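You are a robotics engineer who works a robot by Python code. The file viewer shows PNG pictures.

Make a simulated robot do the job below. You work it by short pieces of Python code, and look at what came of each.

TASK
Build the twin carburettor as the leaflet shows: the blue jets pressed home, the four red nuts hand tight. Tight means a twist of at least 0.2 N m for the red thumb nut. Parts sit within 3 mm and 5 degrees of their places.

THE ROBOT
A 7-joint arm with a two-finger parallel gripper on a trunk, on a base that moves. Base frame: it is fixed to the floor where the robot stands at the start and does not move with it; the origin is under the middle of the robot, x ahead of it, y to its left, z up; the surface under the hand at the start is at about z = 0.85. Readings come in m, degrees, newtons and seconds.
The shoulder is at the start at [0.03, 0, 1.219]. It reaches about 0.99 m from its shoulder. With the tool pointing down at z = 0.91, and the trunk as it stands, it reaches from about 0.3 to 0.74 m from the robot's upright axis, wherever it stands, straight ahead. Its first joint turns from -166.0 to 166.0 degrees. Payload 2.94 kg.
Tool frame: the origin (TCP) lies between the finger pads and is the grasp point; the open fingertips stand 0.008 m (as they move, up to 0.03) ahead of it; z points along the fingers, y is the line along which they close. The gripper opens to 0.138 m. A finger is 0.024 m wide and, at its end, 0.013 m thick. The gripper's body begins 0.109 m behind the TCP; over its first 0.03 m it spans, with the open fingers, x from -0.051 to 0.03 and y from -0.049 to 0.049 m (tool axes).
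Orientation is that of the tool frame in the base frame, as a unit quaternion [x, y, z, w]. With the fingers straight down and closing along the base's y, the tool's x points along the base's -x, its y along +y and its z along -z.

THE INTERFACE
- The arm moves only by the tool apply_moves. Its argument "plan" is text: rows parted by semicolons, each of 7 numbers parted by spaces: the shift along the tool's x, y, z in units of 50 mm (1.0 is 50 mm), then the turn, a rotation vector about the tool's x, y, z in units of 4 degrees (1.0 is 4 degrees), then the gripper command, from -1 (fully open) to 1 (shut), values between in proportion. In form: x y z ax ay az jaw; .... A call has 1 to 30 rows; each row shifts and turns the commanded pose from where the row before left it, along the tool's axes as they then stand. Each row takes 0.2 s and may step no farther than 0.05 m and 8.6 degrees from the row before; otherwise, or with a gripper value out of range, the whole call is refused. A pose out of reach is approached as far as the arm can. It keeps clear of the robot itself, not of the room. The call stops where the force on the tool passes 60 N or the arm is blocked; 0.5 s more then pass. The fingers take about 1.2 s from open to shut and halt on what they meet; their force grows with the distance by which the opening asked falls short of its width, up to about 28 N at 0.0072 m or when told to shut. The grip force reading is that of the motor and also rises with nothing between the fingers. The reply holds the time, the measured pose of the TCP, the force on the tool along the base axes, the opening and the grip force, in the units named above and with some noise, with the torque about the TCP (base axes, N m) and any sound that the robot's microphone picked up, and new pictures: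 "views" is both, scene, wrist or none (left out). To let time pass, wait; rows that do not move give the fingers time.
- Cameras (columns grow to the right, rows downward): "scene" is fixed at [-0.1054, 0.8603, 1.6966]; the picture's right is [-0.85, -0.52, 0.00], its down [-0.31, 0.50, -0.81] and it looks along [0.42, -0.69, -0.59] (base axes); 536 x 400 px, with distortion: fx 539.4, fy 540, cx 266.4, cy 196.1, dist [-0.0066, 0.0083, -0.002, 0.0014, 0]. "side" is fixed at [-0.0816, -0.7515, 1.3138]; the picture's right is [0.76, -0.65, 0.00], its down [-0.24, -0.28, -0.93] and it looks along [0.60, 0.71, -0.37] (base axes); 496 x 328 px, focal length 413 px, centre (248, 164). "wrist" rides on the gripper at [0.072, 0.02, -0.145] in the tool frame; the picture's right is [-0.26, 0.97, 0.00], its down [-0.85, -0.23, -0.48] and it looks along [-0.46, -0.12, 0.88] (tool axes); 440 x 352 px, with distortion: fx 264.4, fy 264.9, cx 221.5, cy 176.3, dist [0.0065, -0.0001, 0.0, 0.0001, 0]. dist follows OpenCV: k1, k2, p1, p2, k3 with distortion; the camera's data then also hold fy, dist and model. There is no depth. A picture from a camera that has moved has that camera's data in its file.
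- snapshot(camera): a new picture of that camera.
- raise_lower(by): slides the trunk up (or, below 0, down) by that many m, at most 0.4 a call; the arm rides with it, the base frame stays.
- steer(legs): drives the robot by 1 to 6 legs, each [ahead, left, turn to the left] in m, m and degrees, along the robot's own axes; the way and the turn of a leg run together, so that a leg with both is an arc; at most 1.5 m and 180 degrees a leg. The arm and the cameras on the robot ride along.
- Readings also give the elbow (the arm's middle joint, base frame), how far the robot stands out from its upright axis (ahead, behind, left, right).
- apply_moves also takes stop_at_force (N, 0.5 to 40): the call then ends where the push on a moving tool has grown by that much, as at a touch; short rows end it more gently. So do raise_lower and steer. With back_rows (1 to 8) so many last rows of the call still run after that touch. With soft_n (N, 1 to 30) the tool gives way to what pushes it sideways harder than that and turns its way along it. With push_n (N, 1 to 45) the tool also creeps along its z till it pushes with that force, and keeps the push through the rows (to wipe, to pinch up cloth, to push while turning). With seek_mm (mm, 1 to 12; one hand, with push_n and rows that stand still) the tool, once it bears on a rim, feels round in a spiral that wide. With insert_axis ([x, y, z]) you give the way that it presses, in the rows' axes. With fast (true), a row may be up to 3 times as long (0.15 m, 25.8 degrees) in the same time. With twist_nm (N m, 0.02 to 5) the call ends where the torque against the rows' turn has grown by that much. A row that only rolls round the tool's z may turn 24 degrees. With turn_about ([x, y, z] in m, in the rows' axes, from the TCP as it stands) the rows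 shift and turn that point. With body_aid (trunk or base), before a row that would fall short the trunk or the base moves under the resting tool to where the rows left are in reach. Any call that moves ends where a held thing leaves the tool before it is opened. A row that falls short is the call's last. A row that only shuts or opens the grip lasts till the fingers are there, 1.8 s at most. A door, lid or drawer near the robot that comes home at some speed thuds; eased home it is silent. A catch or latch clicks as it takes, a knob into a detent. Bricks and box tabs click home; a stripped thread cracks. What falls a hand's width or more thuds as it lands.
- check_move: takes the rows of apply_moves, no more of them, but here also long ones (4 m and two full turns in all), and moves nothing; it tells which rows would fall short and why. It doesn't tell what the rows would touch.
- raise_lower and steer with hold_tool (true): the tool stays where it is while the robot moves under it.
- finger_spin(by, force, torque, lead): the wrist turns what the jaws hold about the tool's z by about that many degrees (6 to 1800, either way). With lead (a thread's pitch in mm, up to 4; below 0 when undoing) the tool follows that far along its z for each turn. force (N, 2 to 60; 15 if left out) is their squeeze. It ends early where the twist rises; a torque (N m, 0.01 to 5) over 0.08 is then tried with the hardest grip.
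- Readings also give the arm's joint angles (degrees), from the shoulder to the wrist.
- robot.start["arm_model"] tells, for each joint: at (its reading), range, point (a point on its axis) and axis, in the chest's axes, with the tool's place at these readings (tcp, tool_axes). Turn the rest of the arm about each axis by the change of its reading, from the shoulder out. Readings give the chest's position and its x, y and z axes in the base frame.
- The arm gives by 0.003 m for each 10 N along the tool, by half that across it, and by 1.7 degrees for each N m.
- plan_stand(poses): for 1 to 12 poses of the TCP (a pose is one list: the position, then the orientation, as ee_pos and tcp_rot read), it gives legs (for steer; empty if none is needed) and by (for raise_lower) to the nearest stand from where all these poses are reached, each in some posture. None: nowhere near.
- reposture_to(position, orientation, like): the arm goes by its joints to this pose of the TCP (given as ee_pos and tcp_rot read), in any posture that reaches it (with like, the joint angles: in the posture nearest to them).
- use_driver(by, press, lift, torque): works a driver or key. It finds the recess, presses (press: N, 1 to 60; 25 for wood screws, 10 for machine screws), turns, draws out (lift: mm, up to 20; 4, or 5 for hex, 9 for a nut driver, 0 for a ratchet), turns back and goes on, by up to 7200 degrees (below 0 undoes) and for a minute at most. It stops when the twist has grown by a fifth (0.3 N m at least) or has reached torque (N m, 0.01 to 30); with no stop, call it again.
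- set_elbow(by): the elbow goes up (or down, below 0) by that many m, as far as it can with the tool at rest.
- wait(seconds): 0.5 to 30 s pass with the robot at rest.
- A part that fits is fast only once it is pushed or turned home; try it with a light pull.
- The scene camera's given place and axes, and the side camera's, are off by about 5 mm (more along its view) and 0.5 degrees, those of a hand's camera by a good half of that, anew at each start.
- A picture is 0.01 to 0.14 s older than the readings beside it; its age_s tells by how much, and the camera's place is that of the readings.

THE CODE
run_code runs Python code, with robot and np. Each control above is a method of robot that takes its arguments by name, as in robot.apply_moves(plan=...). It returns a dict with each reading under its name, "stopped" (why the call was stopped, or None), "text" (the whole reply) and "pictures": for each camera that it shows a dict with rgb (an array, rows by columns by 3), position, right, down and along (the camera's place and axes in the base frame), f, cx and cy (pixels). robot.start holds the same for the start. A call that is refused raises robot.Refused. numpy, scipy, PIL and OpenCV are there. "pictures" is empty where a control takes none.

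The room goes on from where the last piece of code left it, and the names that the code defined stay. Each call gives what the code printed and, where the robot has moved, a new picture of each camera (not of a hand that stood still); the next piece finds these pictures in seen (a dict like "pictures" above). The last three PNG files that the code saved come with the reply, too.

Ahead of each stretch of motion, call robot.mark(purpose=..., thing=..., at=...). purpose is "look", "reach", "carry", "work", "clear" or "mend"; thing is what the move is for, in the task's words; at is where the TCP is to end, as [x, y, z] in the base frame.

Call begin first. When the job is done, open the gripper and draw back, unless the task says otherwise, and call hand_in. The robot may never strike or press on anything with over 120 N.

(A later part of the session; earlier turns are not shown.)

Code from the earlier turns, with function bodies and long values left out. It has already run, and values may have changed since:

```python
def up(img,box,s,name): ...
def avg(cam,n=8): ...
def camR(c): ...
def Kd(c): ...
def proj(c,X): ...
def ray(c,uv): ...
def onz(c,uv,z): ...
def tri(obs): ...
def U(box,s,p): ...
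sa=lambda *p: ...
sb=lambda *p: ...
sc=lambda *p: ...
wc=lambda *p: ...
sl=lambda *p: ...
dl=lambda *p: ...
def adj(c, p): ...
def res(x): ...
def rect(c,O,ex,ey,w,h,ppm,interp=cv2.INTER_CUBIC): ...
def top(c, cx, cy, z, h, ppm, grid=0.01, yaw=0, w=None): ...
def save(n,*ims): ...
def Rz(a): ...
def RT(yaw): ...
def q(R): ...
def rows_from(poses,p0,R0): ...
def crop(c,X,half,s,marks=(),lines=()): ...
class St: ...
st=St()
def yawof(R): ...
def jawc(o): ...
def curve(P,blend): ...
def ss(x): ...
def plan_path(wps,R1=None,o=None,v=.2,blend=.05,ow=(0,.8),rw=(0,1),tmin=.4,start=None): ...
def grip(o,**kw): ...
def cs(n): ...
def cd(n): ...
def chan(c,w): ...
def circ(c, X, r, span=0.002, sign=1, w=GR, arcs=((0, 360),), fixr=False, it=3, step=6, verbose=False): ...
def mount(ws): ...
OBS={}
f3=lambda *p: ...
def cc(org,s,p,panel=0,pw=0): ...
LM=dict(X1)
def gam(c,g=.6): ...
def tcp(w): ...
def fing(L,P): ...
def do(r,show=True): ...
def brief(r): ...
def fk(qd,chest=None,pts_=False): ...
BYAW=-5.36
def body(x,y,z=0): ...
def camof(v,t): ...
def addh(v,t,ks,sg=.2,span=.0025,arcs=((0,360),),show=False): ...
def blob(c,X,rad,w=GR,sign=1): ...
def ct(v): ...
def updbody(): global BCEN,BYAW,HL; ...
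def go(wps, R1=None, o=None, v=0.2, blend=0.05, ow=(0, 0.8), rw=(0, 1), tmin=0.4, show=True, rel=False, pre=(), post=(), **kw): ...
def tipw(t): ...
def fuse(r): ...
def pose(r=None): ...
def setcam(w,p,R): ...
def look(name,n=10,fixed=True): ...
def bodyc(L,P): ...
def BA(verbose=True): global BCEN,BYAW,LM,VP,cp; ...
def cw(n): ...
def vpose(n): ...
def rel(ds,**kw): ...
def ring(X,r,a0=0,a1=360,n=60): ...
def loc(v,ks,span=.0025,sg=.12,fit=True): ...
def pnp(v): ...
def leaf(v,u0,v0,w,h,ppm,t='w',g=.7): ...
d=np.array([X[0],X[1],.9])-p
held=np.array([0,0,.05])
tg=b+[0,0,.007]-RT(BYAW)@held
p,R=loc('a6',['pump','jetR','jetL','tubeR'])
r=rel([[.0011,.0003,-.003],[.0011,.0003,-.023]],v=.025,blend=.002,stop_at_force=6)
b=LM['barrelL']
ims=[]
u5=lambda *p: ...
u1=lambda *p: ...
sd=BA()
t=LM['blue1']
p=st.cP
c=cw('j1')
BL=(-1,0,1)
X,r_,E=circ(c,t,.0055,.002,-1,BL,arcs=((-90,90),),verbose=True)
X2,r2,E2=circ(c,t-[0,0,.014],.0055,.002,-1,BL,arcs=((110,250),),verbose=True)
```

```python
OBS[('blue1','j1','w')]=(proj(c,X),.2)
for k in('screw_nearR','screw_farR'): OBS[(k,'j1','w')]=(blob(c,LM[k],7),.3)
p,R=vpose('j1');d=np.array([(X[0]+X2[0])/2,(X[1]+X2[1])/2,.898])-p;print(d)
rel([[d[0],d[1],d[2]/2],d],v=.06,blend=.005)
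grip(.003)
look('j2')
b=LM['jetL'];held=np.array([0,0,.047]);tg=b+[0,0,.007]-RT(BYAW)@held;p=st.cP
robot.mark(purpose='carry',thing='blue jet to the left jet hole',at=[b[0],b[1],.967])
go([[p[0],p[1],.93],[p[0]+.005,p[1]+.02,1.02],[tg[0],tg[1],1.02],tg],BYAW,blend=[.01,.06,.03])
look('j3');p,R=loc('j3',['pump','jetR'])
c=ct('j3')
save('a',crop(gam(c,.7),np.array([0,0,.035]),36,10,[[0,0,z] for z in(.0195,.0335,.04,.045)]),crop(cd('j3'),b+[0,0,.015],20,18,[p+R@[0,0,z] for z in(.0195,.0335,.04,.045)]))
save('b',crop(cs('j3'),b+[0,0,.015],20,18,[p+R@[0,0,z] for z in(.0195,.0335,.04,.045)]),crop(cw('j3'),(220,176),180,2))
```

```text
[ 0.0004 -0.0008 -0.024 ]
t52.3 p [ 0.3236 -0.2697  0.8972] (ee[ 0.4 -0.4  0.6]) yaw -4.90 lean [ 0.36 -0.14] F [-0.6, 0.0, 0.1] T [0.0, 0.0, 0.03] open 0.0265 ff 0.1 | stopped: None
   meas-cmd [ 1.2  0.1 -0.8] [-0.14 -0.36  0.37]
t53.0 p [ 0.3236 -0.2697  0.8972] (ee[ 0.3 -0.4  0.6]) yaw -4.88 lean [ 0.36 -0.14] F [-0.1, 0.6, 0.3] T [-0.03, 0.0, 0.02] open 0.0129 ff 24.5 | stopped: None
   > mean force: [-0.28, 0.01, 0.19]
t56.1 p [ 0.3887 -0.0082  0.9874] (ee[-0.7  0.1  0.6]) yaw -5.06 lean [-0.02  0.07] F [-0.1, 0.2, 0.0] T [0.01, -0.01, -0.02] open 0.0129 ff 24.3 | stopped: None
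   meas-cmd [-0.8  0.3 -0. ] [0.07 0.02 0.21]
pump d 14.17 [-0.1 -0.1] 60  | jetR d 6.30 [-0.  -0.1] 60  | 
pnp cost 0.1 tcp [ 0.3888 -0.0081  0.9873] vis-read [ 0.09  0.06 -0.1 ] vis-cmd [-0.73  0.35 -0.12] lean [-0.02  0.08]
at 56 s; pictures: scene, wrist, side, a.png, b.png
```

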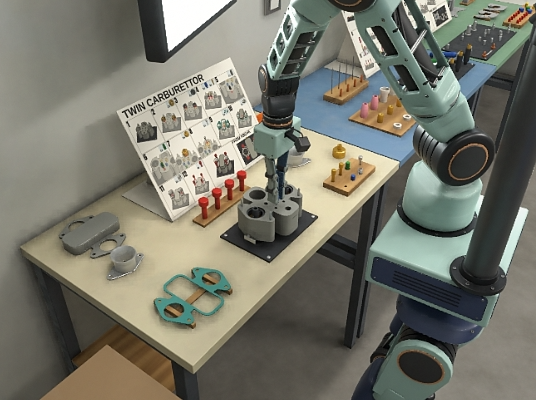

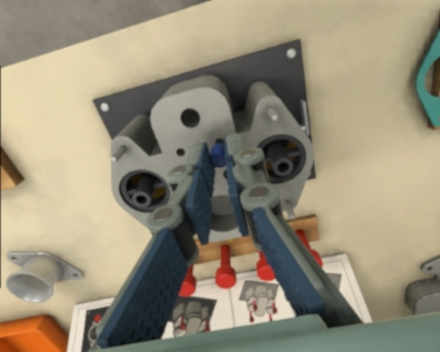

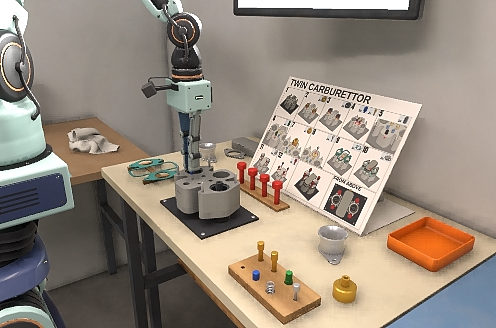

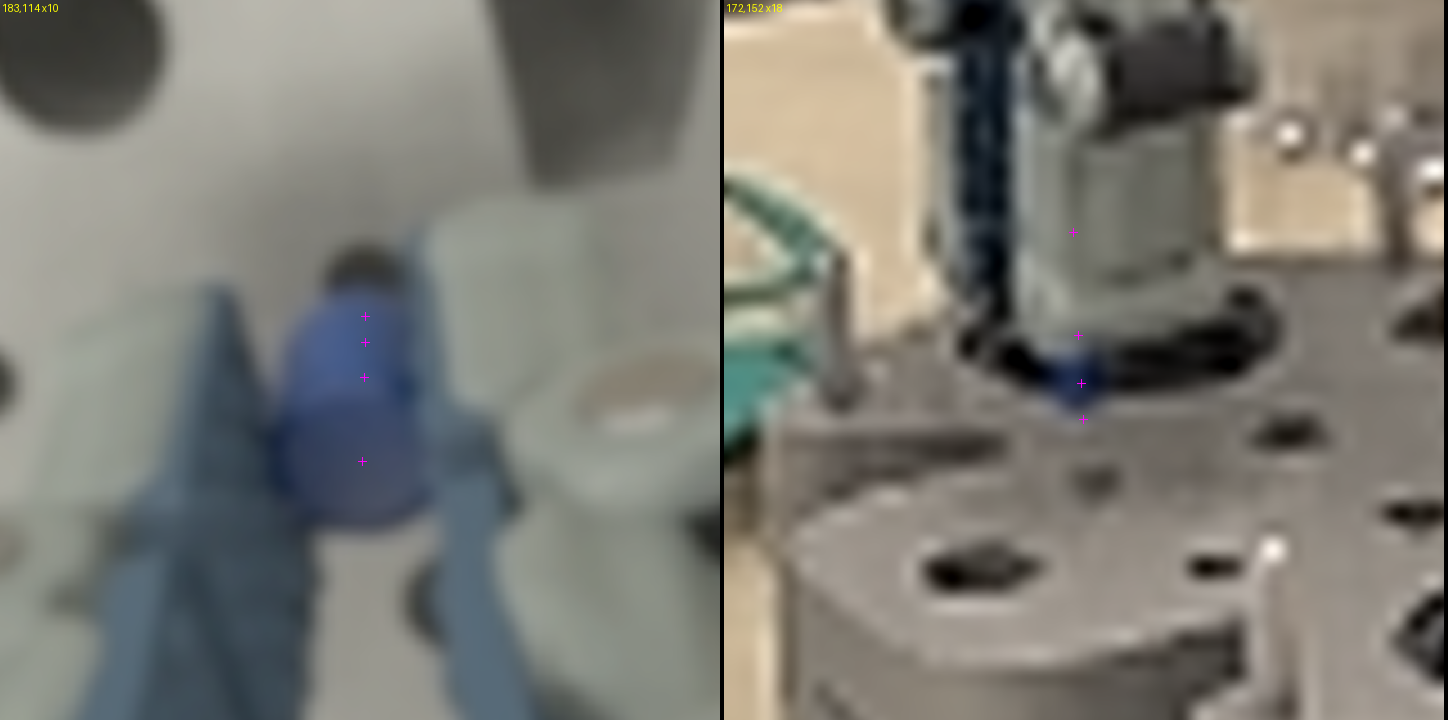

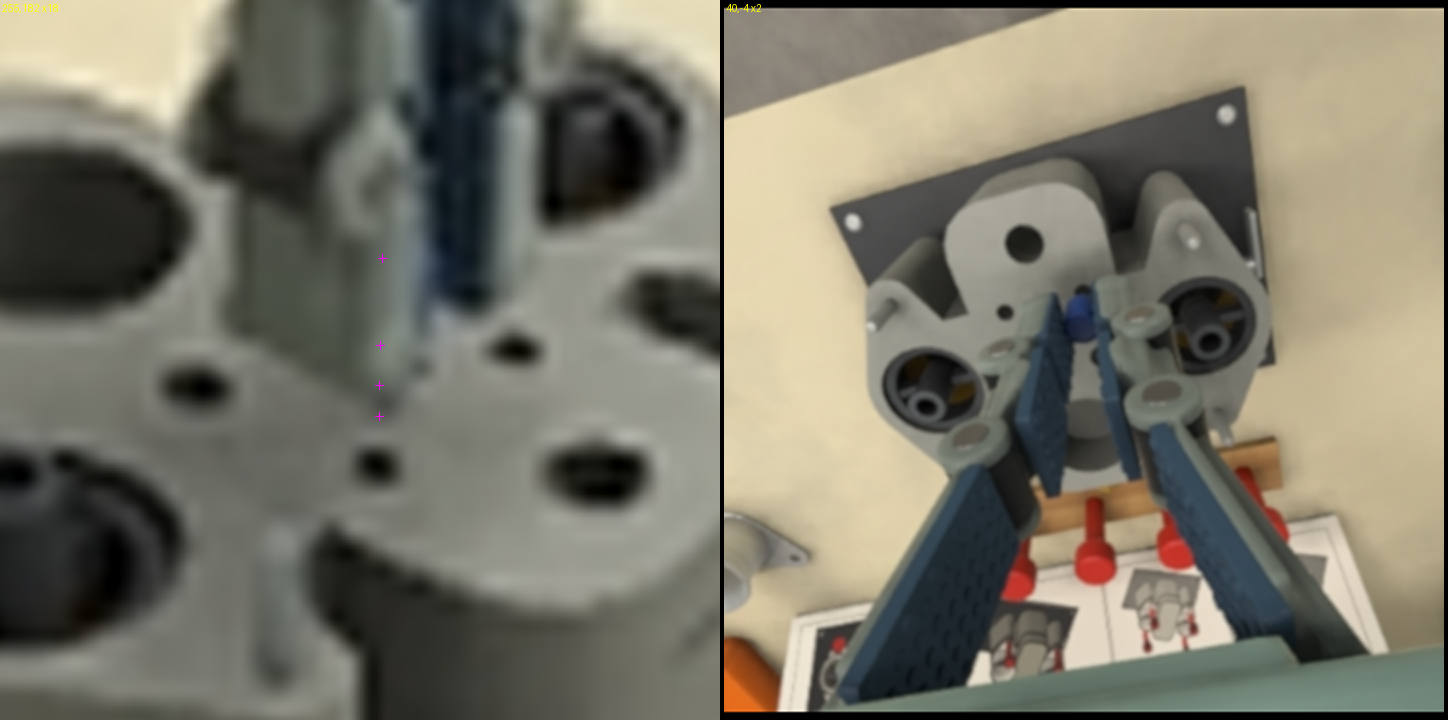

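```python
c=cw('j3')
for k in('screw_nearR','screw_nearL'): OBS[(k,'j3','w')]=(blob(c,LM[k],7),.25)
def hubs(v,ks=('L','R')):
    c=cw(v)
    for s_ in ks:
        k='hub'+s_
        if k not in LM: LM[k]=LM['barrel'+s_]+[0,0,.012]
        X,r_,E=circ(c,LM[k],.0041,.0015,1)
        ok=abs(r_-.0041)<.0004 and len(E)>50
        print(k,'d %.2f'%(r_*2000),np.round((X-LM[k])[:2]*1000,1),len(E),'' if ok else 'BAD',end=' | ')
        if ok: OBS[(k,v,'w')]=(proj(c,X),.25)
    print()
hubs('j3');hubs('a7');hubs('a6','R');hubs('a4','R')
sd=BA(False);print((LM['hubL']-LM['barrelL'])*1000,(LM['hubR']-LM['barrelR'])*1000)
p,R=vpose('j3');print(p)
c=ct('j3');BW=(-1,-.3,1.3)
X,r_,E=circ(c,[.001,0,.0188],.006,.0015,-1,BW,arcs=((140,215),),fixr=True,step=3,verbose=True)
X2,r2,E2=circ(c,[.001,0,.0328],.006,.0015,-1,BW,arcs=((-85,25),),fixr=True,step=3,verbose=True)
X3,r3,E3=circ(cw('j3'),b,.00322,.001,1,arcs=((140,260),),fixr=True,step=3,verbose=True);print(b)
save('a',crop(gam(c,.7),np.array([0,0,.03]),24,16,[X,X2],[E,E2]),crop(gam(cw('j3'),.7),b,24,16,[X3],[E3]))
print('jet - hole',(p+R@[(X[0]+X2[0])/2,(X[1]+X2[1])/2,.0425]-b)*1000)
```

```text
hubL d 8.23 [1. 1.] 60  | hubR d 7.98 [-0.   0.3] 60  | 
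hubL d 8.48 [0.8 0.8] 60  | hubR d 7.97 [-0.1  0.3] 60  | 
hubR d 7.92 [-0.1  0.3] 60  | 
hubR d 8.27 [-0.1  0.3] 60  | 
[ 0.7524  0.8443 12.247 ] [-0.1429  0.3677 12.0777]
[ 0.3888 -0.0082  0.987 ]
circ [0.001  0.0001 0.0188] d 12.00 n 23 rms 0.19
circ [0.0007 0.0007 0.0328] d 12.00 n 37 rms 0.18
circ [ 0.3895 -0.0085  0.9334] d 6.44 n 40 rms 0.04
[ 0.3895 -0.0084  0.9334]
jet - hole [-1.5213  0.7469 11.0404]
at 56 s; pictures: a.png
```

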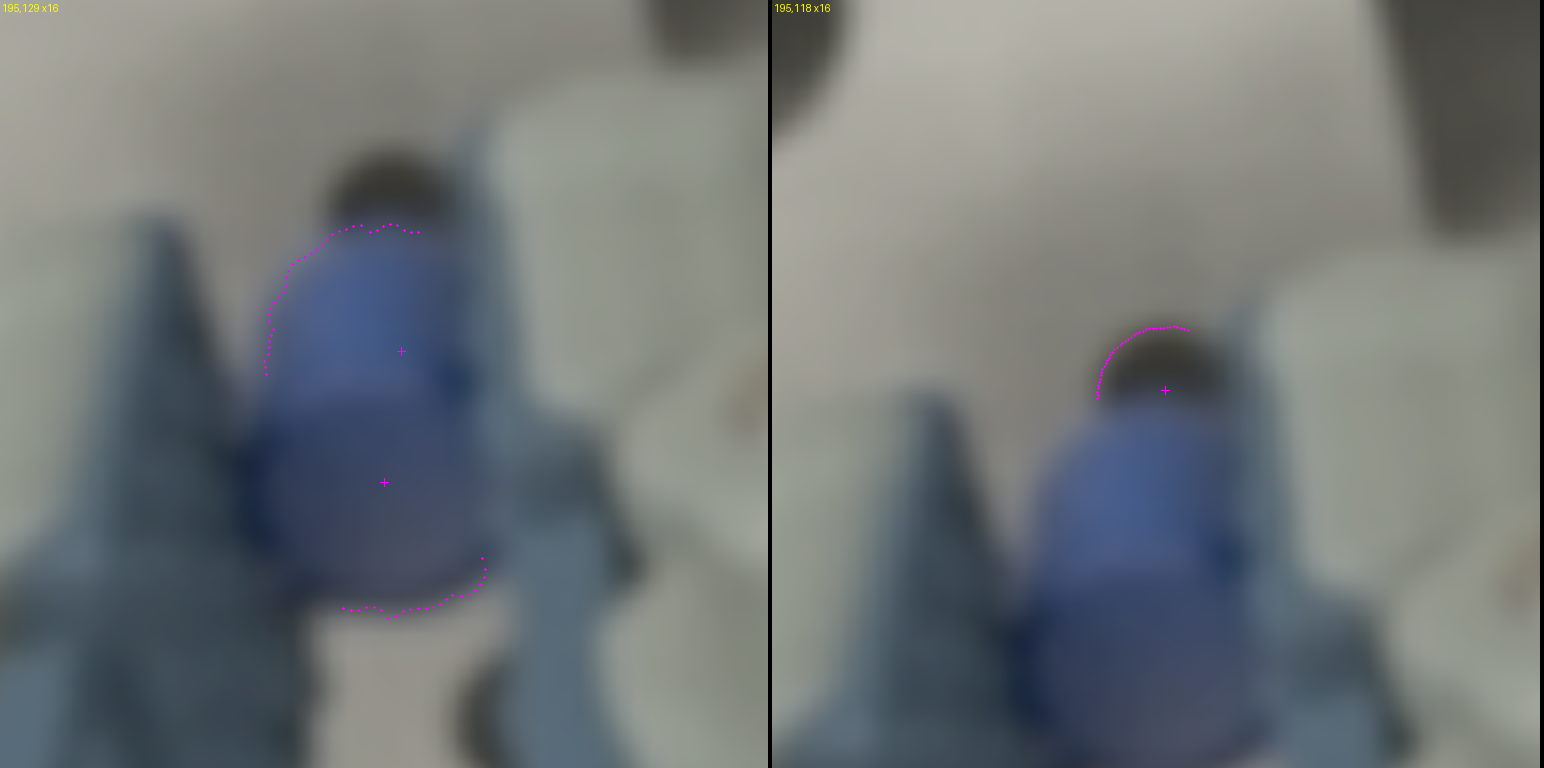

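```python
held=np.array([.00085,.0002,.0425])
def locall(v,ks,hb='LR',scr=('screw_nearR','screw_nearL')):
    c=cw(v)
    for k in scr:
        u0=proj(c,LM[k]);u=blob(c,LM[k],7)
        if np.linalg.norm(u-u0)<3.5: OBS[(k,v,'w')]=(u,.3)
        print(k,np.round(u-u0,1),end=' | ')
    hubs(v,hb); return loc(v,ks)
rel([[.0015,-.0005,-.0045],[.0015,-.0005,-.0085]],v=.03,blend=.002)
look('j4');p,R=locall('j4',['pump','jetR'])
print('jet - hole',(p+R@held-b)*1000)
c=ct('j4');save('a',crop(gam(c,.7),np.array([0,0,.03]),24,16),crop(cd('j4'),b+[0,0,.01],20,18,[p+R@held,b]))
```

```text
t57.0 p [ 0.3895 -0.0088  0.9792] (ee[-0.6  0.7 -0.6]) yaw -5.04 lean [-0.01  0.02] F [-0.2, 0.7, 0.6] T [0.03, 0.02, 0.02] open 0.0129 ff 23.9 | stopped: None
   meas-cmd [-1.5  0.1  0.2] [0.02 0.01 0.23]
screw_nearR [-0.3 -1.2] | screw_nearL [ 0.6 -1.8] | hubL d 8.32 [-0.7  0.8] 60  | hubR d 7.95 [-0.6  0.4] 60  | 
pump d 14.22 [-0.9  0.6] 60  | jetR d 6.30 [-0.8  0.5] 60  | 
pnp cost 2.6 tcp [ 0.3904 -0.0095  0.9787] vis-read [ 0.94 -0.7  -0.5 ] vis-cmd [-0.58 -0.56 -0.26] lean [0.08 0.  ]
jet - hole [ 0.1526 -0.7837  2.7424]
at 57 s; pictures: scene, wrist, side, a.png
```

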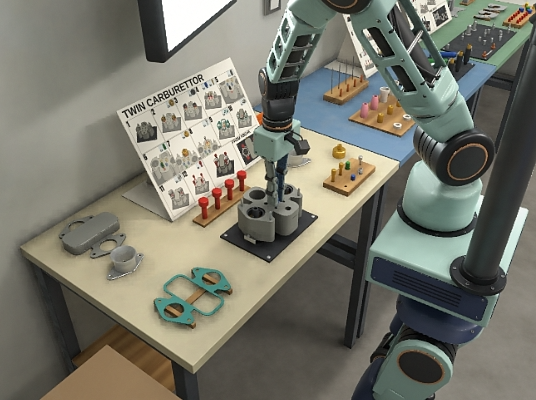

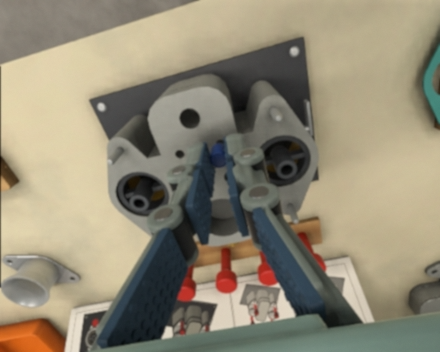

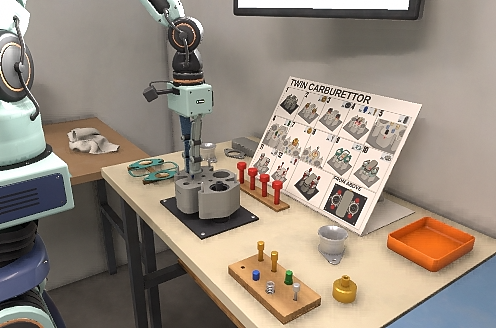

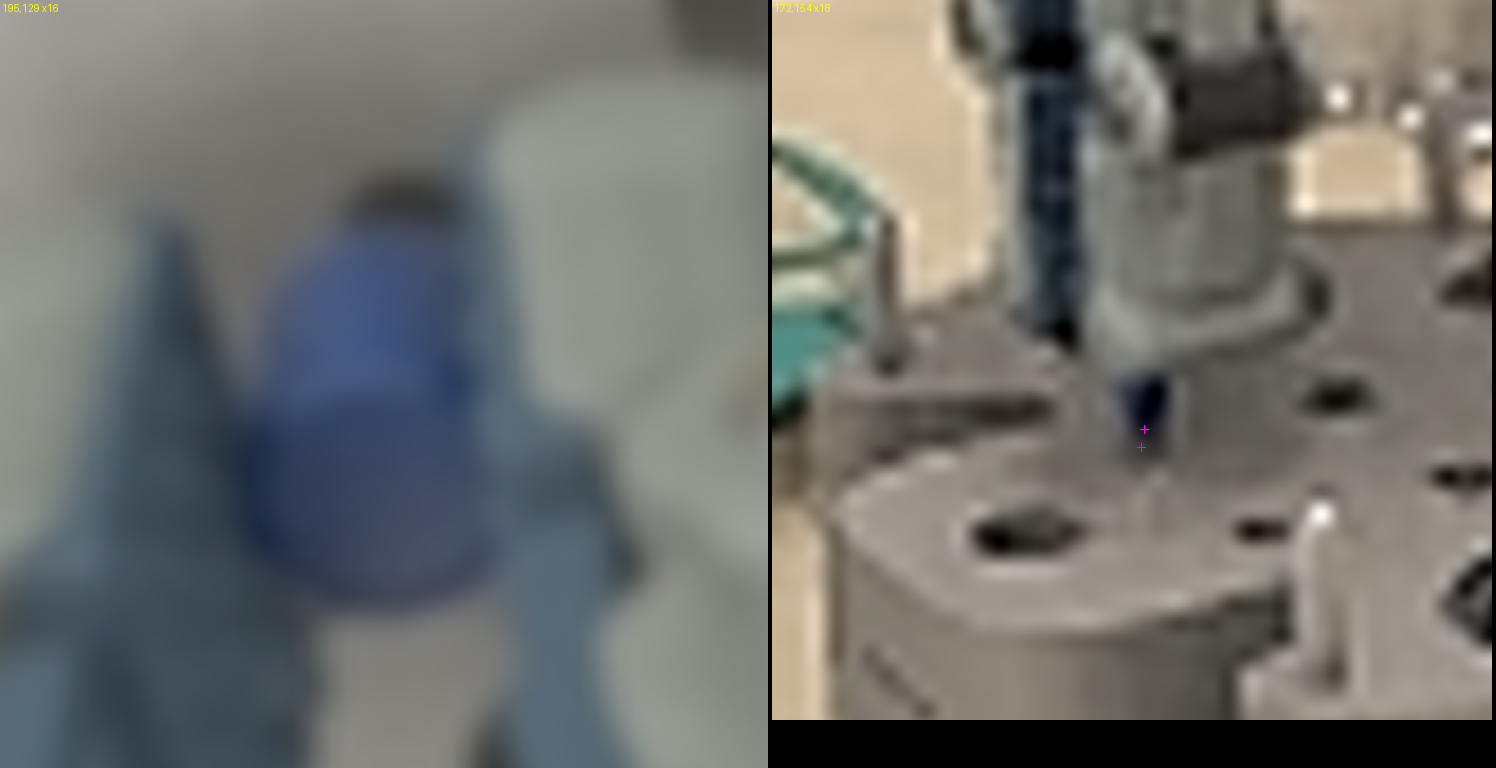

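```python
robot.mark(purpose='work',thing='press the blue jet home (left)',at=[float(st.cP[0]),float(st.cP[1]),.966])
r=rel([[-.0001,.0005,-.0015],[-.0001,.0005,-.0135]],v=.012,blend=.001,stop_at_force=6)
look('j5');p,R=locall('j5',['pump','jetR'])
print('jet - hole',(p+R@held-b)*1000)
c=ct('j5');save('a',crop(gam(c,.7),np.array([0,0,.03]),24,16),crop(cd('j5'),b+[0,0,.01],20,18,[p+R@held,b]))
```

```text
t59.1 p [ 0.3896 -0.0086  0.9662] (ee[-0.  -0.2 -0.2]) yaw -5.04 lean [0.06 0.05] F [-0.2, 0.8, 0.9] T [0.0, -0.01, 0.02] open 0.0129 ff 24.0 | stopped: None
   > heard: snap
   meas-cmd [-1.3 -0.1  0.8] [ 0.05 -0.06  0.23]
screw_nearR [-0.4 -0.7] | screw_nearL [ 0.  -0.7] | hubL d 8.23 [-0.3 -0. ] 60  | hubR d 7.98 [-0.4 -0.2] 60  | 
pump d 14.28 [-0.4 -0.1] 60  | jetR d 6.07 [-0.6 -0.2] 60  | 
pnp cost 2.2 tcp [ 0.3901 -0.0085  0.966 ] vis-read [ 0.51  0.06 -0.23] vis-cmd [-0.75 -0.08  0.58] lean [0.11 0.02]
jet - hole [-0.0952  0.2095 -9.9205]
at 59 s; pictures: scene, wrist, side, a.png
```

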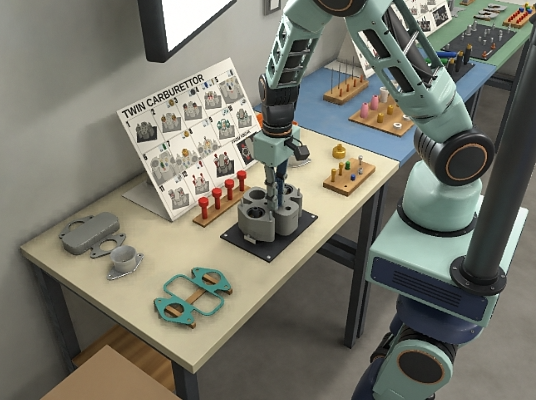

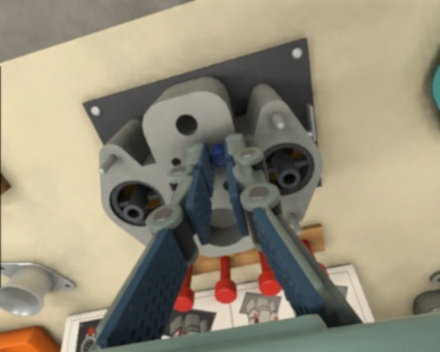

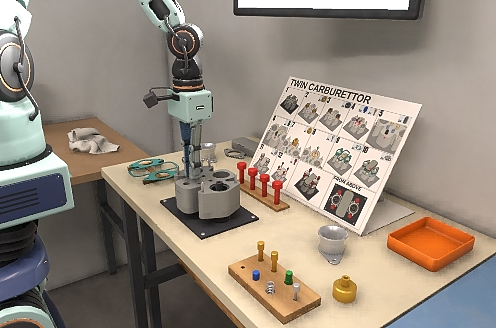

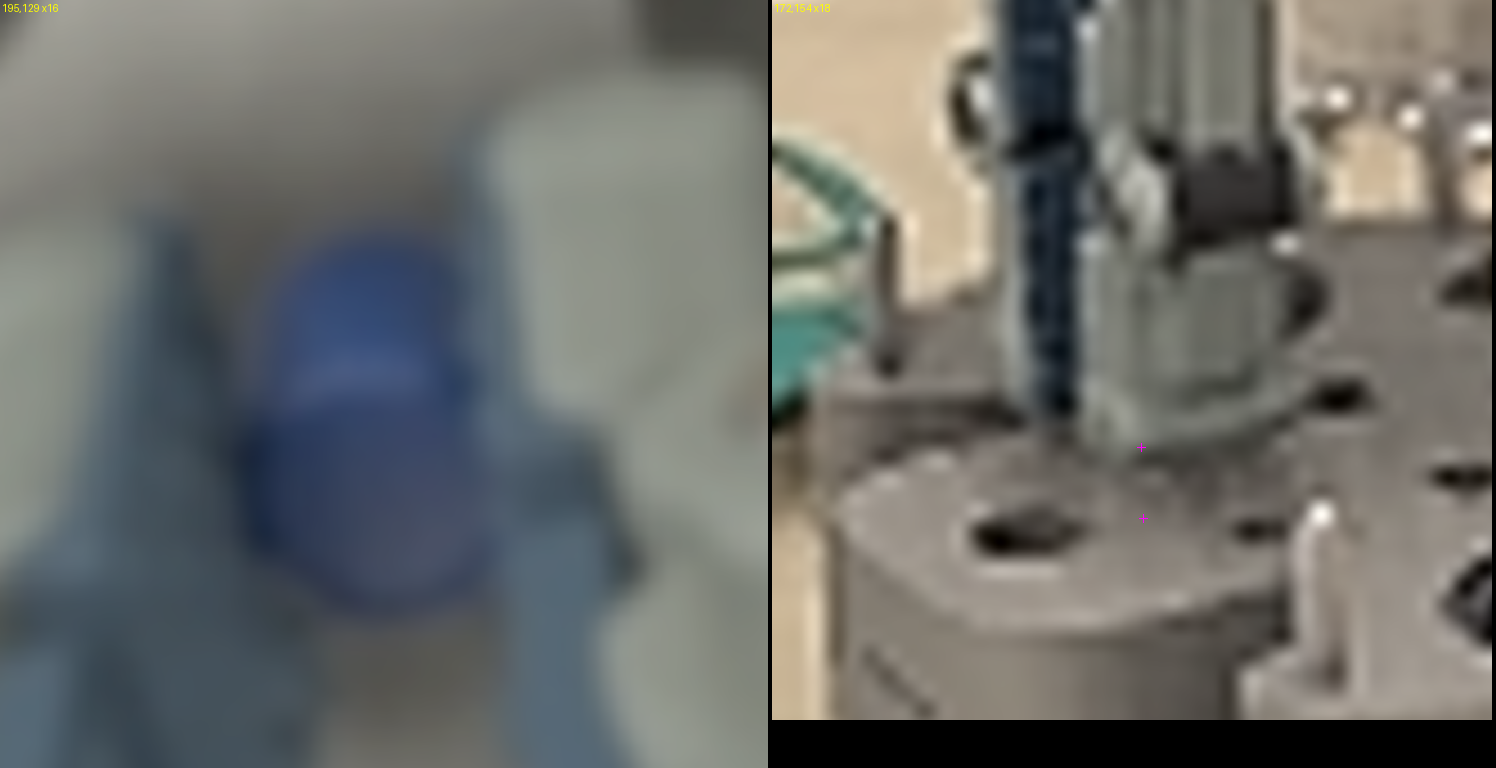

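```python
z0=pose()[0][2]
r=rel([[0,0,-.003]],v=.012,post=(st.jaw,)*3)
r=rel([[0,0,.005]],v=.012,post=(st.jaw,)*3)
look('j6');p,R=locall('j6',['pump','jetR'])
```

```text
t60.2 p [ 0.3896 -0.0086  0.9662] (ee[-0.1 -0.2 -0.2]) yaw -5.07 lean [0.06 0.06] F [-1.0, 0.1, 11.4] T [0.0, 0.03, 0.04] open 0.0129 ff 24.1 | stopped: None
   > mean force: [-0.49, 0.58, 12.09]
   meas-cmd [-1.3 -0.1  3.8] [ 0.06 -0.06  0.2 ]
t61.7 p [ 0.3897 -0.0086  0.9662] (ee[-0.1 -0.2 -0.2]) yaw -5.07 lean [-0.04  0.05] F [0.0, -0.1, -7.8] T [0.01, -0.02, -0.01] open 0.0129 ff 24.2 | stopped: None
   > mean force: [0.57, -0.27, -6.88]
   meas-cmd [-1.2 -0.1 -1.2] [0.05 0.04 0.19]
screw_nearR [-0.5 -0.8] | screw_nearL [-0.  -0.9] | hubL d 8.23 [-0.3 -0. ] 60  | hubR d 7.98 [-0.4 -0.2] 60  | 
pump d 14.31 [-0.4 -0.1] 60  | jetR d 6.02 [-0.6 -0.2] 60  | 
pnp cost 2.4 tcp [ 0.3902 -0.0085  0.9659] vis-read [ 0.54  0.07 -0.31] vis-cmd [-0.69 -0.08 -1.5 ] lean [0.02 0.02]
at 62 s; pictures: scene, wrist, side
```

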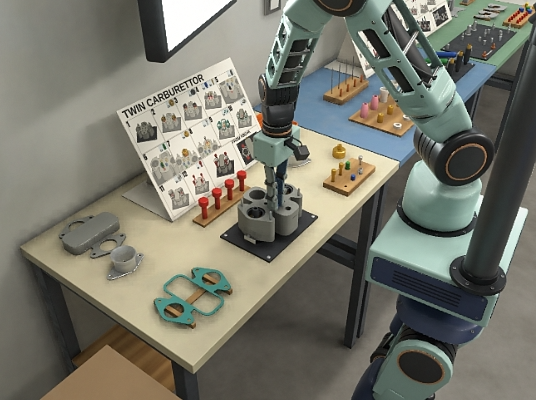

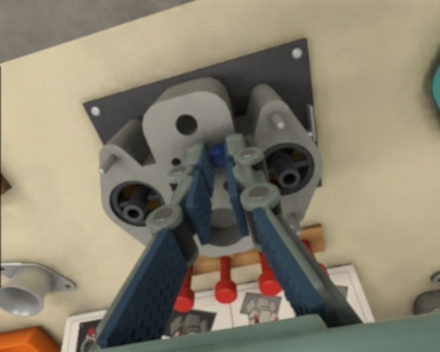

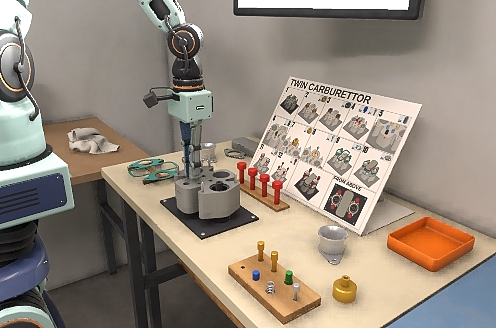

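```python
robot.mark(purpose='clear',thing='blue jet (left)',at=list(st.cP))
grip(.025)
t=LM['blue2'];p=st.cP
robot.mark(purpose='reach',thing='second blue jet',at=[t[0],t[1],.8975])
go([[p[0],p[1],1.015],[t[0],t[1],1.0],[t[0],t[1],.922]],BYAW,blend=.06)
look('j7');c=cw('j7')
X,r_,E=circ(c,t,.006,.002,-1,BL,arcs=((-90,90),),verbose=True)
X2,r2,E2=circ(c,t-[0,0,.014],.006,.002,-1,BL,arcs=((110,250),),verbose=True)
save('a',crop(c,t,30,12,[t,X],[E,E2]),crop(cd('j7'),LM['jetL']+[0,0,.007],20,18,[LM['jetL'],LM['jetL']+[0,0,.014]]))
```

```text
t62.7 p [ 0.3887 -0.0081  0.9655] (ee[-0.1 -0.2  0.6]) yaw -5.05 lean [0.03 0.06] F [-0.4, 1.1, 1.3] T [0.01, -0.01, -0.02] open 0.0252 ff 0.1 | stopped: None
   > mean force: [0.02, 0.14, 0.27]
   > heard: pop
t65.8 p [ 0.3197 -0.3088  0.9222] (ee[-0.5 -0.4  0.1]) yaw -4.99 lean [-0.01  0.05] F [0.6, -0.6, -0.4] T [-0.02, -0.01, 0.0] open 0.0252 ff 0.1 | stopped: None
   meas-cmd [1.2 0.1 0.2] [0.05 0.01 0.27]
circ [ 0.3179 -0.3101  0.8785] d 12.24 n 30 rms 0.09
circ [ 0.3179 -0.3102  0.8645] d 10.88 n 24 rms 0.07
at 66 s; pictures: scene, wrist, side, a.png
```

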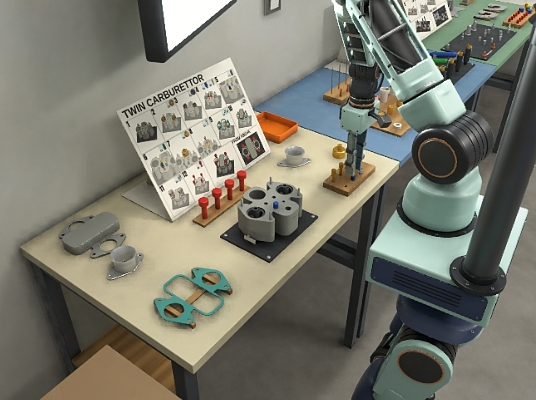

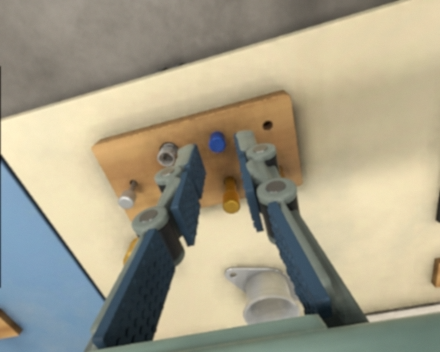

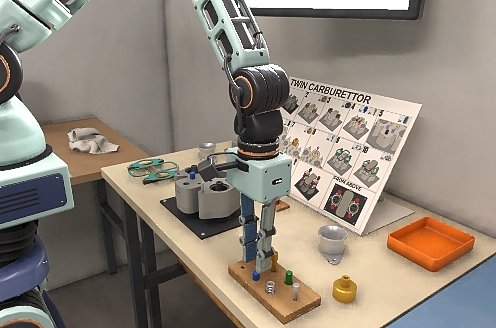

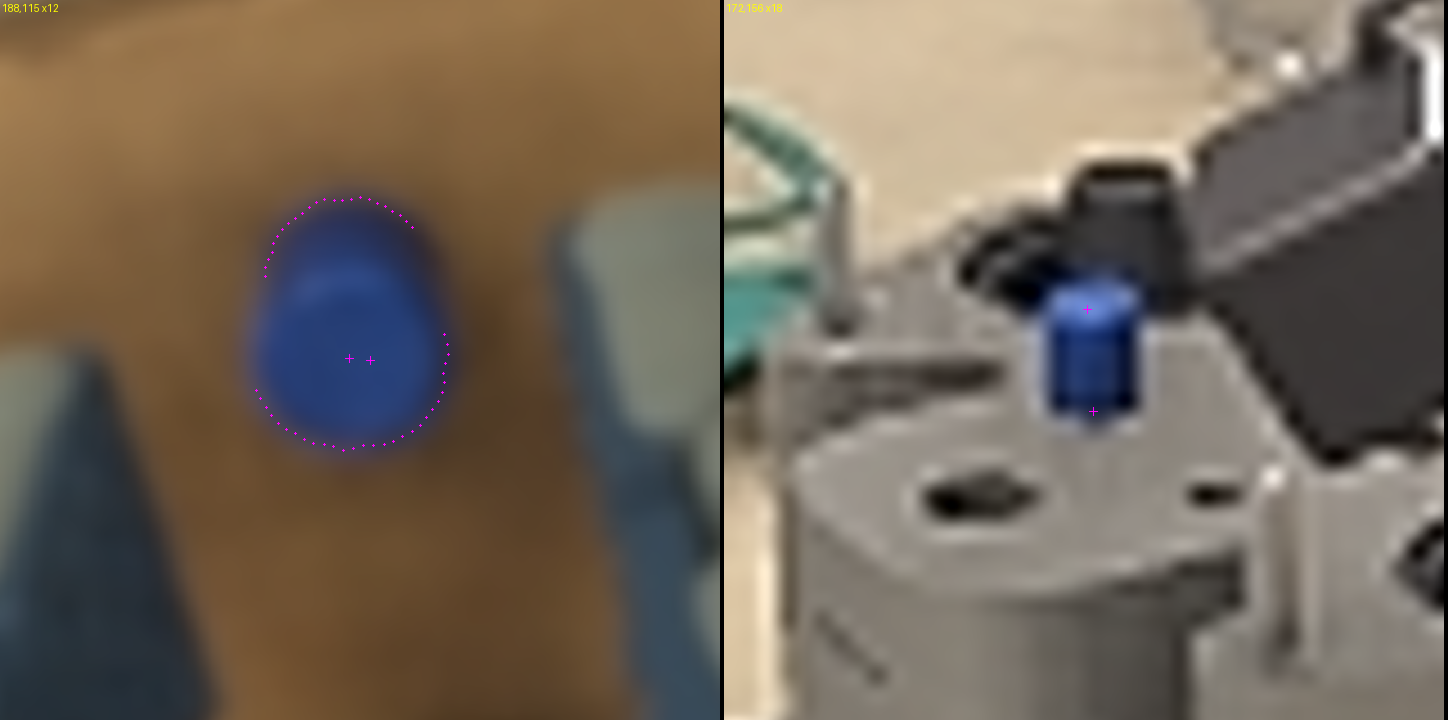

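```python
OBS[('blue2','j7','w')]=(proj(c,X),.2)
p,R=vpose('j7');d=np.array([(X[0]+X2[0])/2,(X[1]+X2[1])/2,.8975])-p;print(d)
rel([[d[0],d[1],d[2]/2],d],v=.06,blend=.005)
grip(.003)
look('j8',fixed=False);c=ct('j8');zg=pose()[0][2];print(zg)
def jetfit(v,zt):
    c=ct(v)
    X,r_,E=circ(c,[.0005,0,zt],.006,.0018,-1,BW,arcs=((140,215),),fixr=True,step=3,verbose=True)
    X2,r2,E2=circ(c,[.0005,0,zt+.014],.006,.0018,-1,BW,arcs=((-85,25),),fixr=True,step=3,verbose=True)
    return X,X2,crop(gam(c,.7),np.array([0,0,.03]),24,16,[X,X2],[E,E2])
X,X2,im0=jetfit('j8',zg-.8785)
b=LM['jetR'];held=np.array([(X[0]+X2[0])/2,.0002,zg-.8785+.024]);tg=b+[0,0,.004]-RT(BYAW)@held;p=st.cP
robot.mark(purpose='carry',thing='second blue jet to the right jet hole',at=[b[0],b[1],.967])
go([[p[0],p[1],.93],[p[0]+.005,p[1]+.02,1.02],[tg[0],tg[1],1.02],tg],BYAW,blend=[.01,.06,.025])
look('j9');p,R=locall('j9',['pump'])
X,X2,im=jetfit('j9',zg-.8785);held[0]=(X[0]+X2[0])/2
print('jet - hole',(p+R@held-b)*1000)
save('a',im0,im);save('b',crop(cw('j9'),(220,150),110,4))
```

```text
[-0.0018 -0.0013 -0.0247]
t67.1 p [ 0.3171 -0.311   0.8963] (ee[-0.5 -0.  -0.1]) yaw -5.02 lean [0.08 0.06] F [-0.2, 0.2, -0.5] T [-0.02, -0.05, 0.03] open 0.0252 ff 0.0 | stopped: None
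   meas-cmd [ 0.4 -0.7 -1. ] [ 0.06 -0.08  0.25]
t67.8 p [ 0.3178 -0.3099  0.8962] (ee[ 0.  -0.4  0.1]) yaw -5.01 lean [0.01 0.09] F [0.7, 2.0, 0.4] T [0.01, -0.02, 0.0] open 0.0128 ff 23.8 | stopped: None
   > mean force: [0.22, 1.17, 0.23]
0.8961976219750797
circ [-0.001  -0.0005  0.0177] d 12.00 n 25 rms 0.14
circ [-0.0015  0.0003  0.0317] d 12.00 n 37 rms 0.31
t71.0 p [ 0.3839 -0.0408  0.9787] (ee[ 0.  -0.3  0.1]) yaw -5.02 lean [-0.03  0.05] F [0.0, 0.0, 0.2] T [-0.03, 0.01, -0.05] open 0.0123 ff 23.9 | stopped: None
   meas-cmd [-1.4 -0.4 -0.4] [0.05 0.03 0.25]
screw_nearR [0.1 0.1] | screw_nearL [-0.1 -0.6] | hubL d 8.26 [0.  0.2] 60  | hubR d 9.75 [2.4 0.9] 56 BAD | 
pump d 14.25 [0.1 0.2] 60  | 
pnp cost 1.6 tcp [ 0.3837 -0.041   0.9787] vis-read [-0.12 -0.18 -0.03] vis-cmd [-1.55 -0.57 -0.43] lean [0.02 0.06]
circ [-0.0012  0.0001  0.0177] d 12.00 n 20 rms 0.19
circ [-0.0016  0.0007  0.0317] d 12.00 n 37 rms 0.29
jet - hole [-1.3602 -0.5421  3.5708]
at 71 s; pictures: scene, wrist, side, a.png, b.png
```

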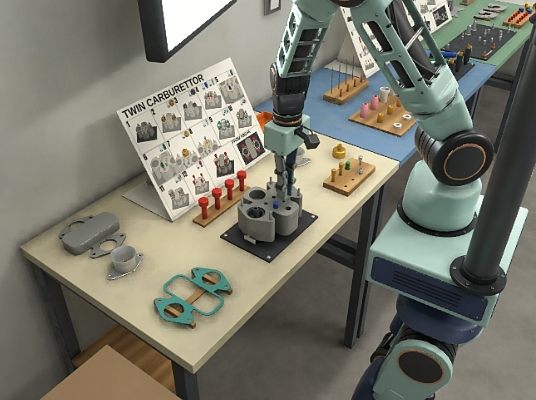

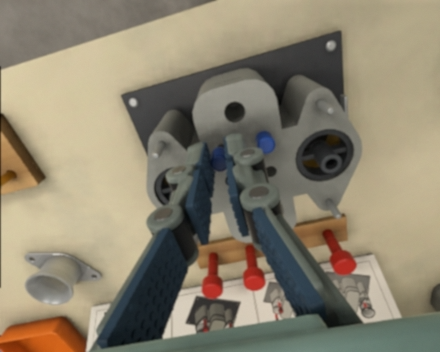

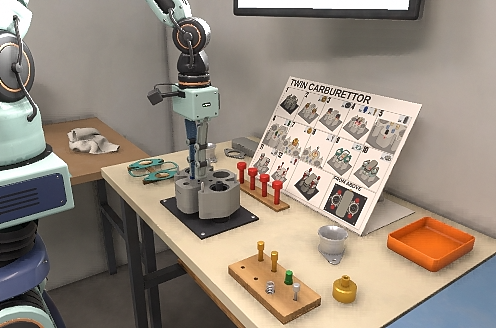

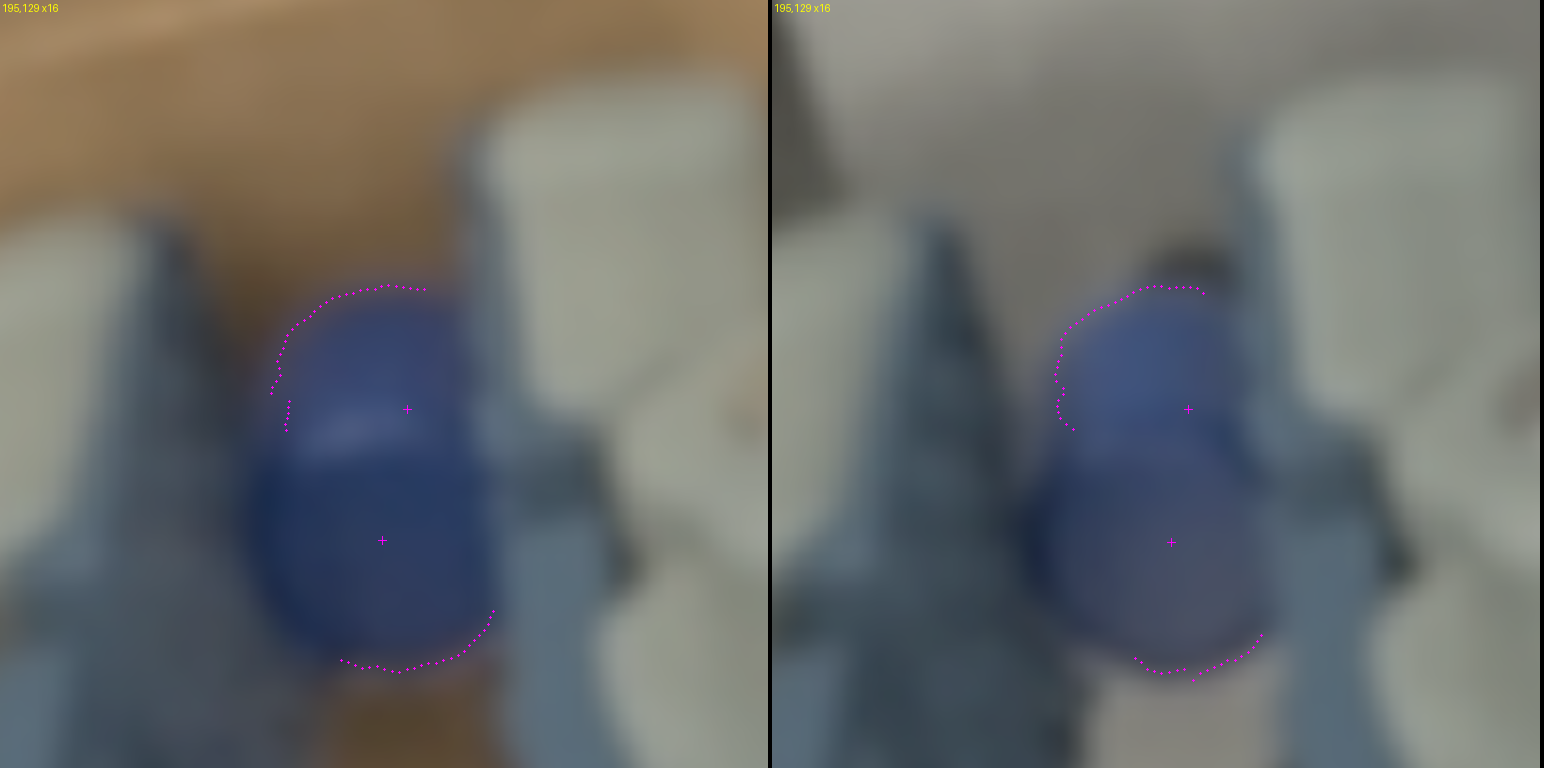

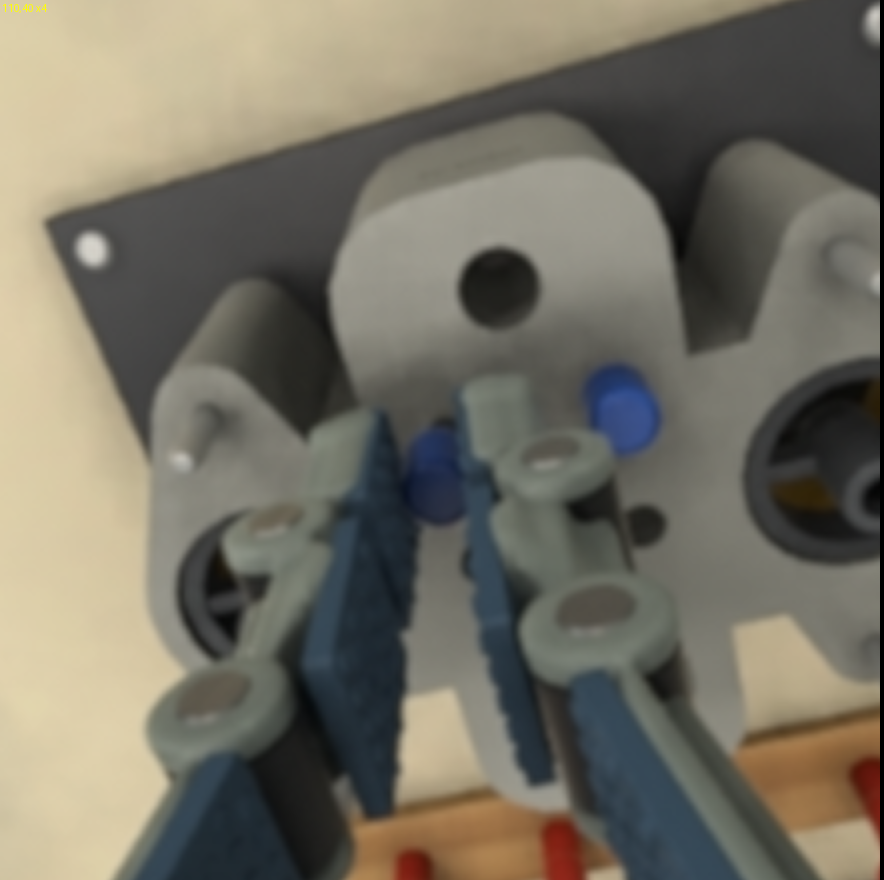

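```python
robot.mark(purpose='work',thing='press the blue jet home (right)',at=[float(st.cP[0]),float(st.cP[1]),.965])
r=rel([[.0013,.0004,-.002],[.0013,.0004,-.0165]],v=.012,blend=.001,stop_at_force=12,post=(st.jaw,)*3)
look('j10');p,R=locall('j10',['pump'],'L')
print('jet - hole',(p+R@held-b)*1000)
```

```text
t74.2 p [ 0.3841 -0.0401  0.9633] (ee[-0.1  0.9 -0.4]) yaw -5.04 lean [-0.2   0.01] F [-3.3, 0.3, 3.5] T [-0.03, 0.04, 0.02] open 0.0123 ff 23.2 | stopped: None
   > mean force: [-2.93, 0.0, 3.49]
   > heard: snap
   meas-cmd [-2.5 -0.   0.8] [0.01 0.2  0.23]
screw_nearR [-0.6 -1.7] | screw_nearL [-0.3 -2.5] | hubL d 8.24 [-1.6  0.1] 60  | 
pump d 14.36 [-1.4  0.2] 60  | 
pnp cost 3.0 tcp [ 0.3854 -0.0403  0.9636] vis-read [ 1.25 -0.21  0.3 ] vis-cmd [-1.23 -0.24  1.06] lean [-0.03  0.01]
jet - hole [  0.2301   0.1558 -11.4426]
at 74 s; pictures: scene, wrist, side
```

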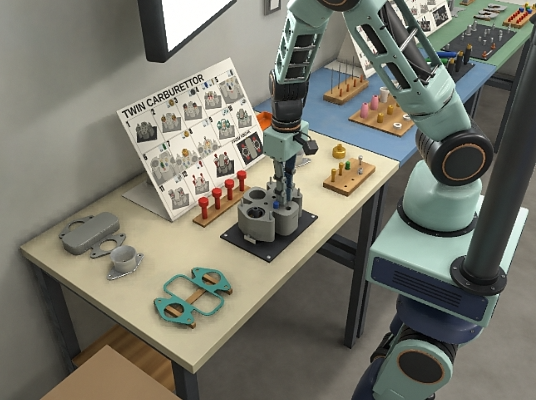

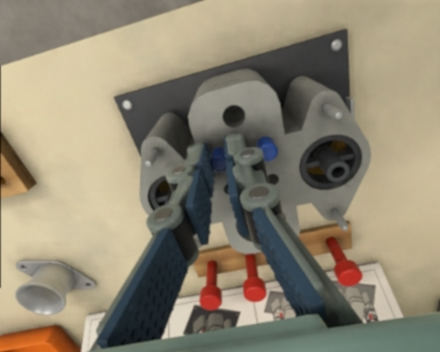

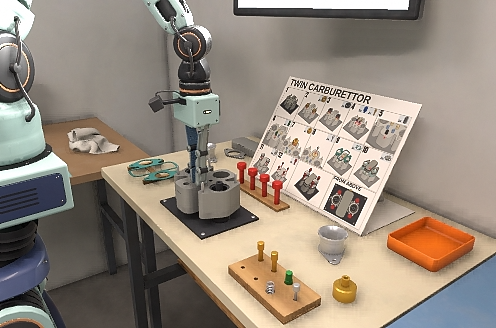

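```python
r=rel([[-.0006,0,.0016]],v=.012,post=(st.jaw,)*3)
```

```text
t75.3 p [ 0.3841 -0.04    0.9633] (ee[-0.1  0.9 -0.4]) yaw -5.18 lean [-0.19 -0.09] F [-2.1, -1.1, 0.9] T [-0.08, 0.09, 0.0] open 0.0123 ff 23.0 | stopped: None
   > mean force: [-2.28, -1.08, 0.12]
   meas-cmd [-1.9  0.  -0.9] [-0.09  0.19  0.09]
at 75 s; pictures: scene, wrist, side
```

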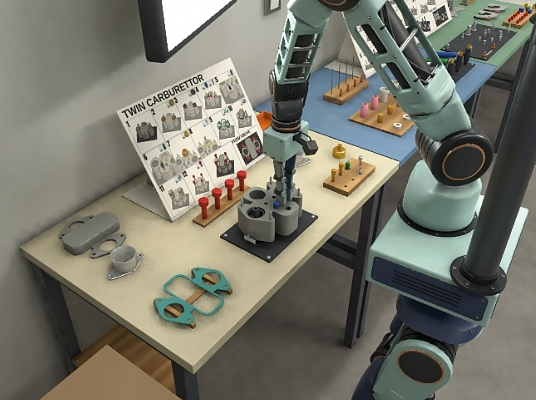

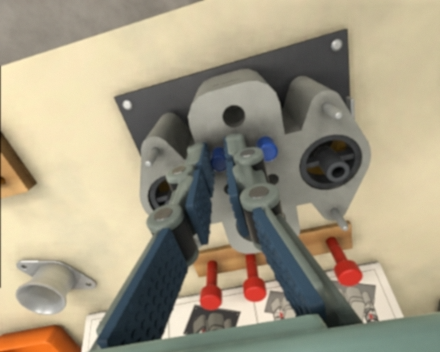

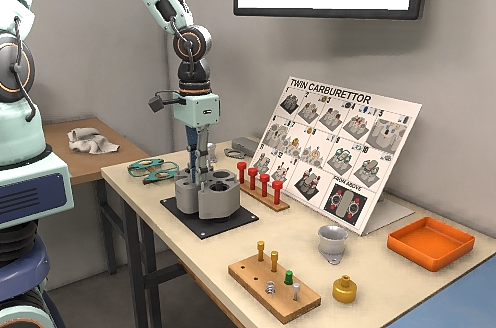

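```python
r=rel([[-.0004,0,.001]],v=.012,post=(st.jaw,)*3)
r=rel([[0,0,-.0015]],v=.012,post=(st.jaw,)*2)
if 'pop' not in st.log[-1]['text']+st.log[-2]['text']:
    robot.mark(purpose='clear',thing='blue jet (right)',at=list(st.cP))
    grip(.02)
look('j11');p,R=locall('j11',['pump'],'L')
```

```text
t76.5 p [ 0.3851 -0.0396  0.9653] (ee[0.2 0.1 0.4]) yaw -5.03 lean [ 0.02 -0.  ] F [0.1, -1.0, 0.2] T [-0.03, 0.01, -0.01] open 0.0123 ff 23.1 | stopped: None
   > mean force: [0.17, -0.02, -0.41]
   > heard: pop
   meas-cmd [-0.4  0.4  0.1] [-0.   -0.02  0.24]
t77.4 p [ 0.3857 -0.0389  0.9643] (ee[-0.4 -0.1  0.3]) yaw -5.05 lean [0.02 0.  ] F [-0.2, -0.4, 1.9] T [0.01, 0.0, 0.03] open 0.0123 ff 23.5 | stopped: None
   > mean force: [-0.23, 0.43, 2.81]
   meas-cmd [0.1 1.2 0.6] [ 0.   -0.02  0.21]
screw_nearR [ 1.  -0.2] | screw_nearL [ 0.7 -0.6] | hubL d 8.18 [0.1 0.8] 60  | 
pump d 14.34 [0.2 0.9] 60  | 
pnp cost 2.6 tcp [ 0.3854 -0.0398  0.9645] vis-read [-0.29 -0.88  0.16] vis-cmd [-0.2   0.27  0.8 ] lean [ 0.08 -0.  ]
at 77 s; pictures: scene, wrist, side
```

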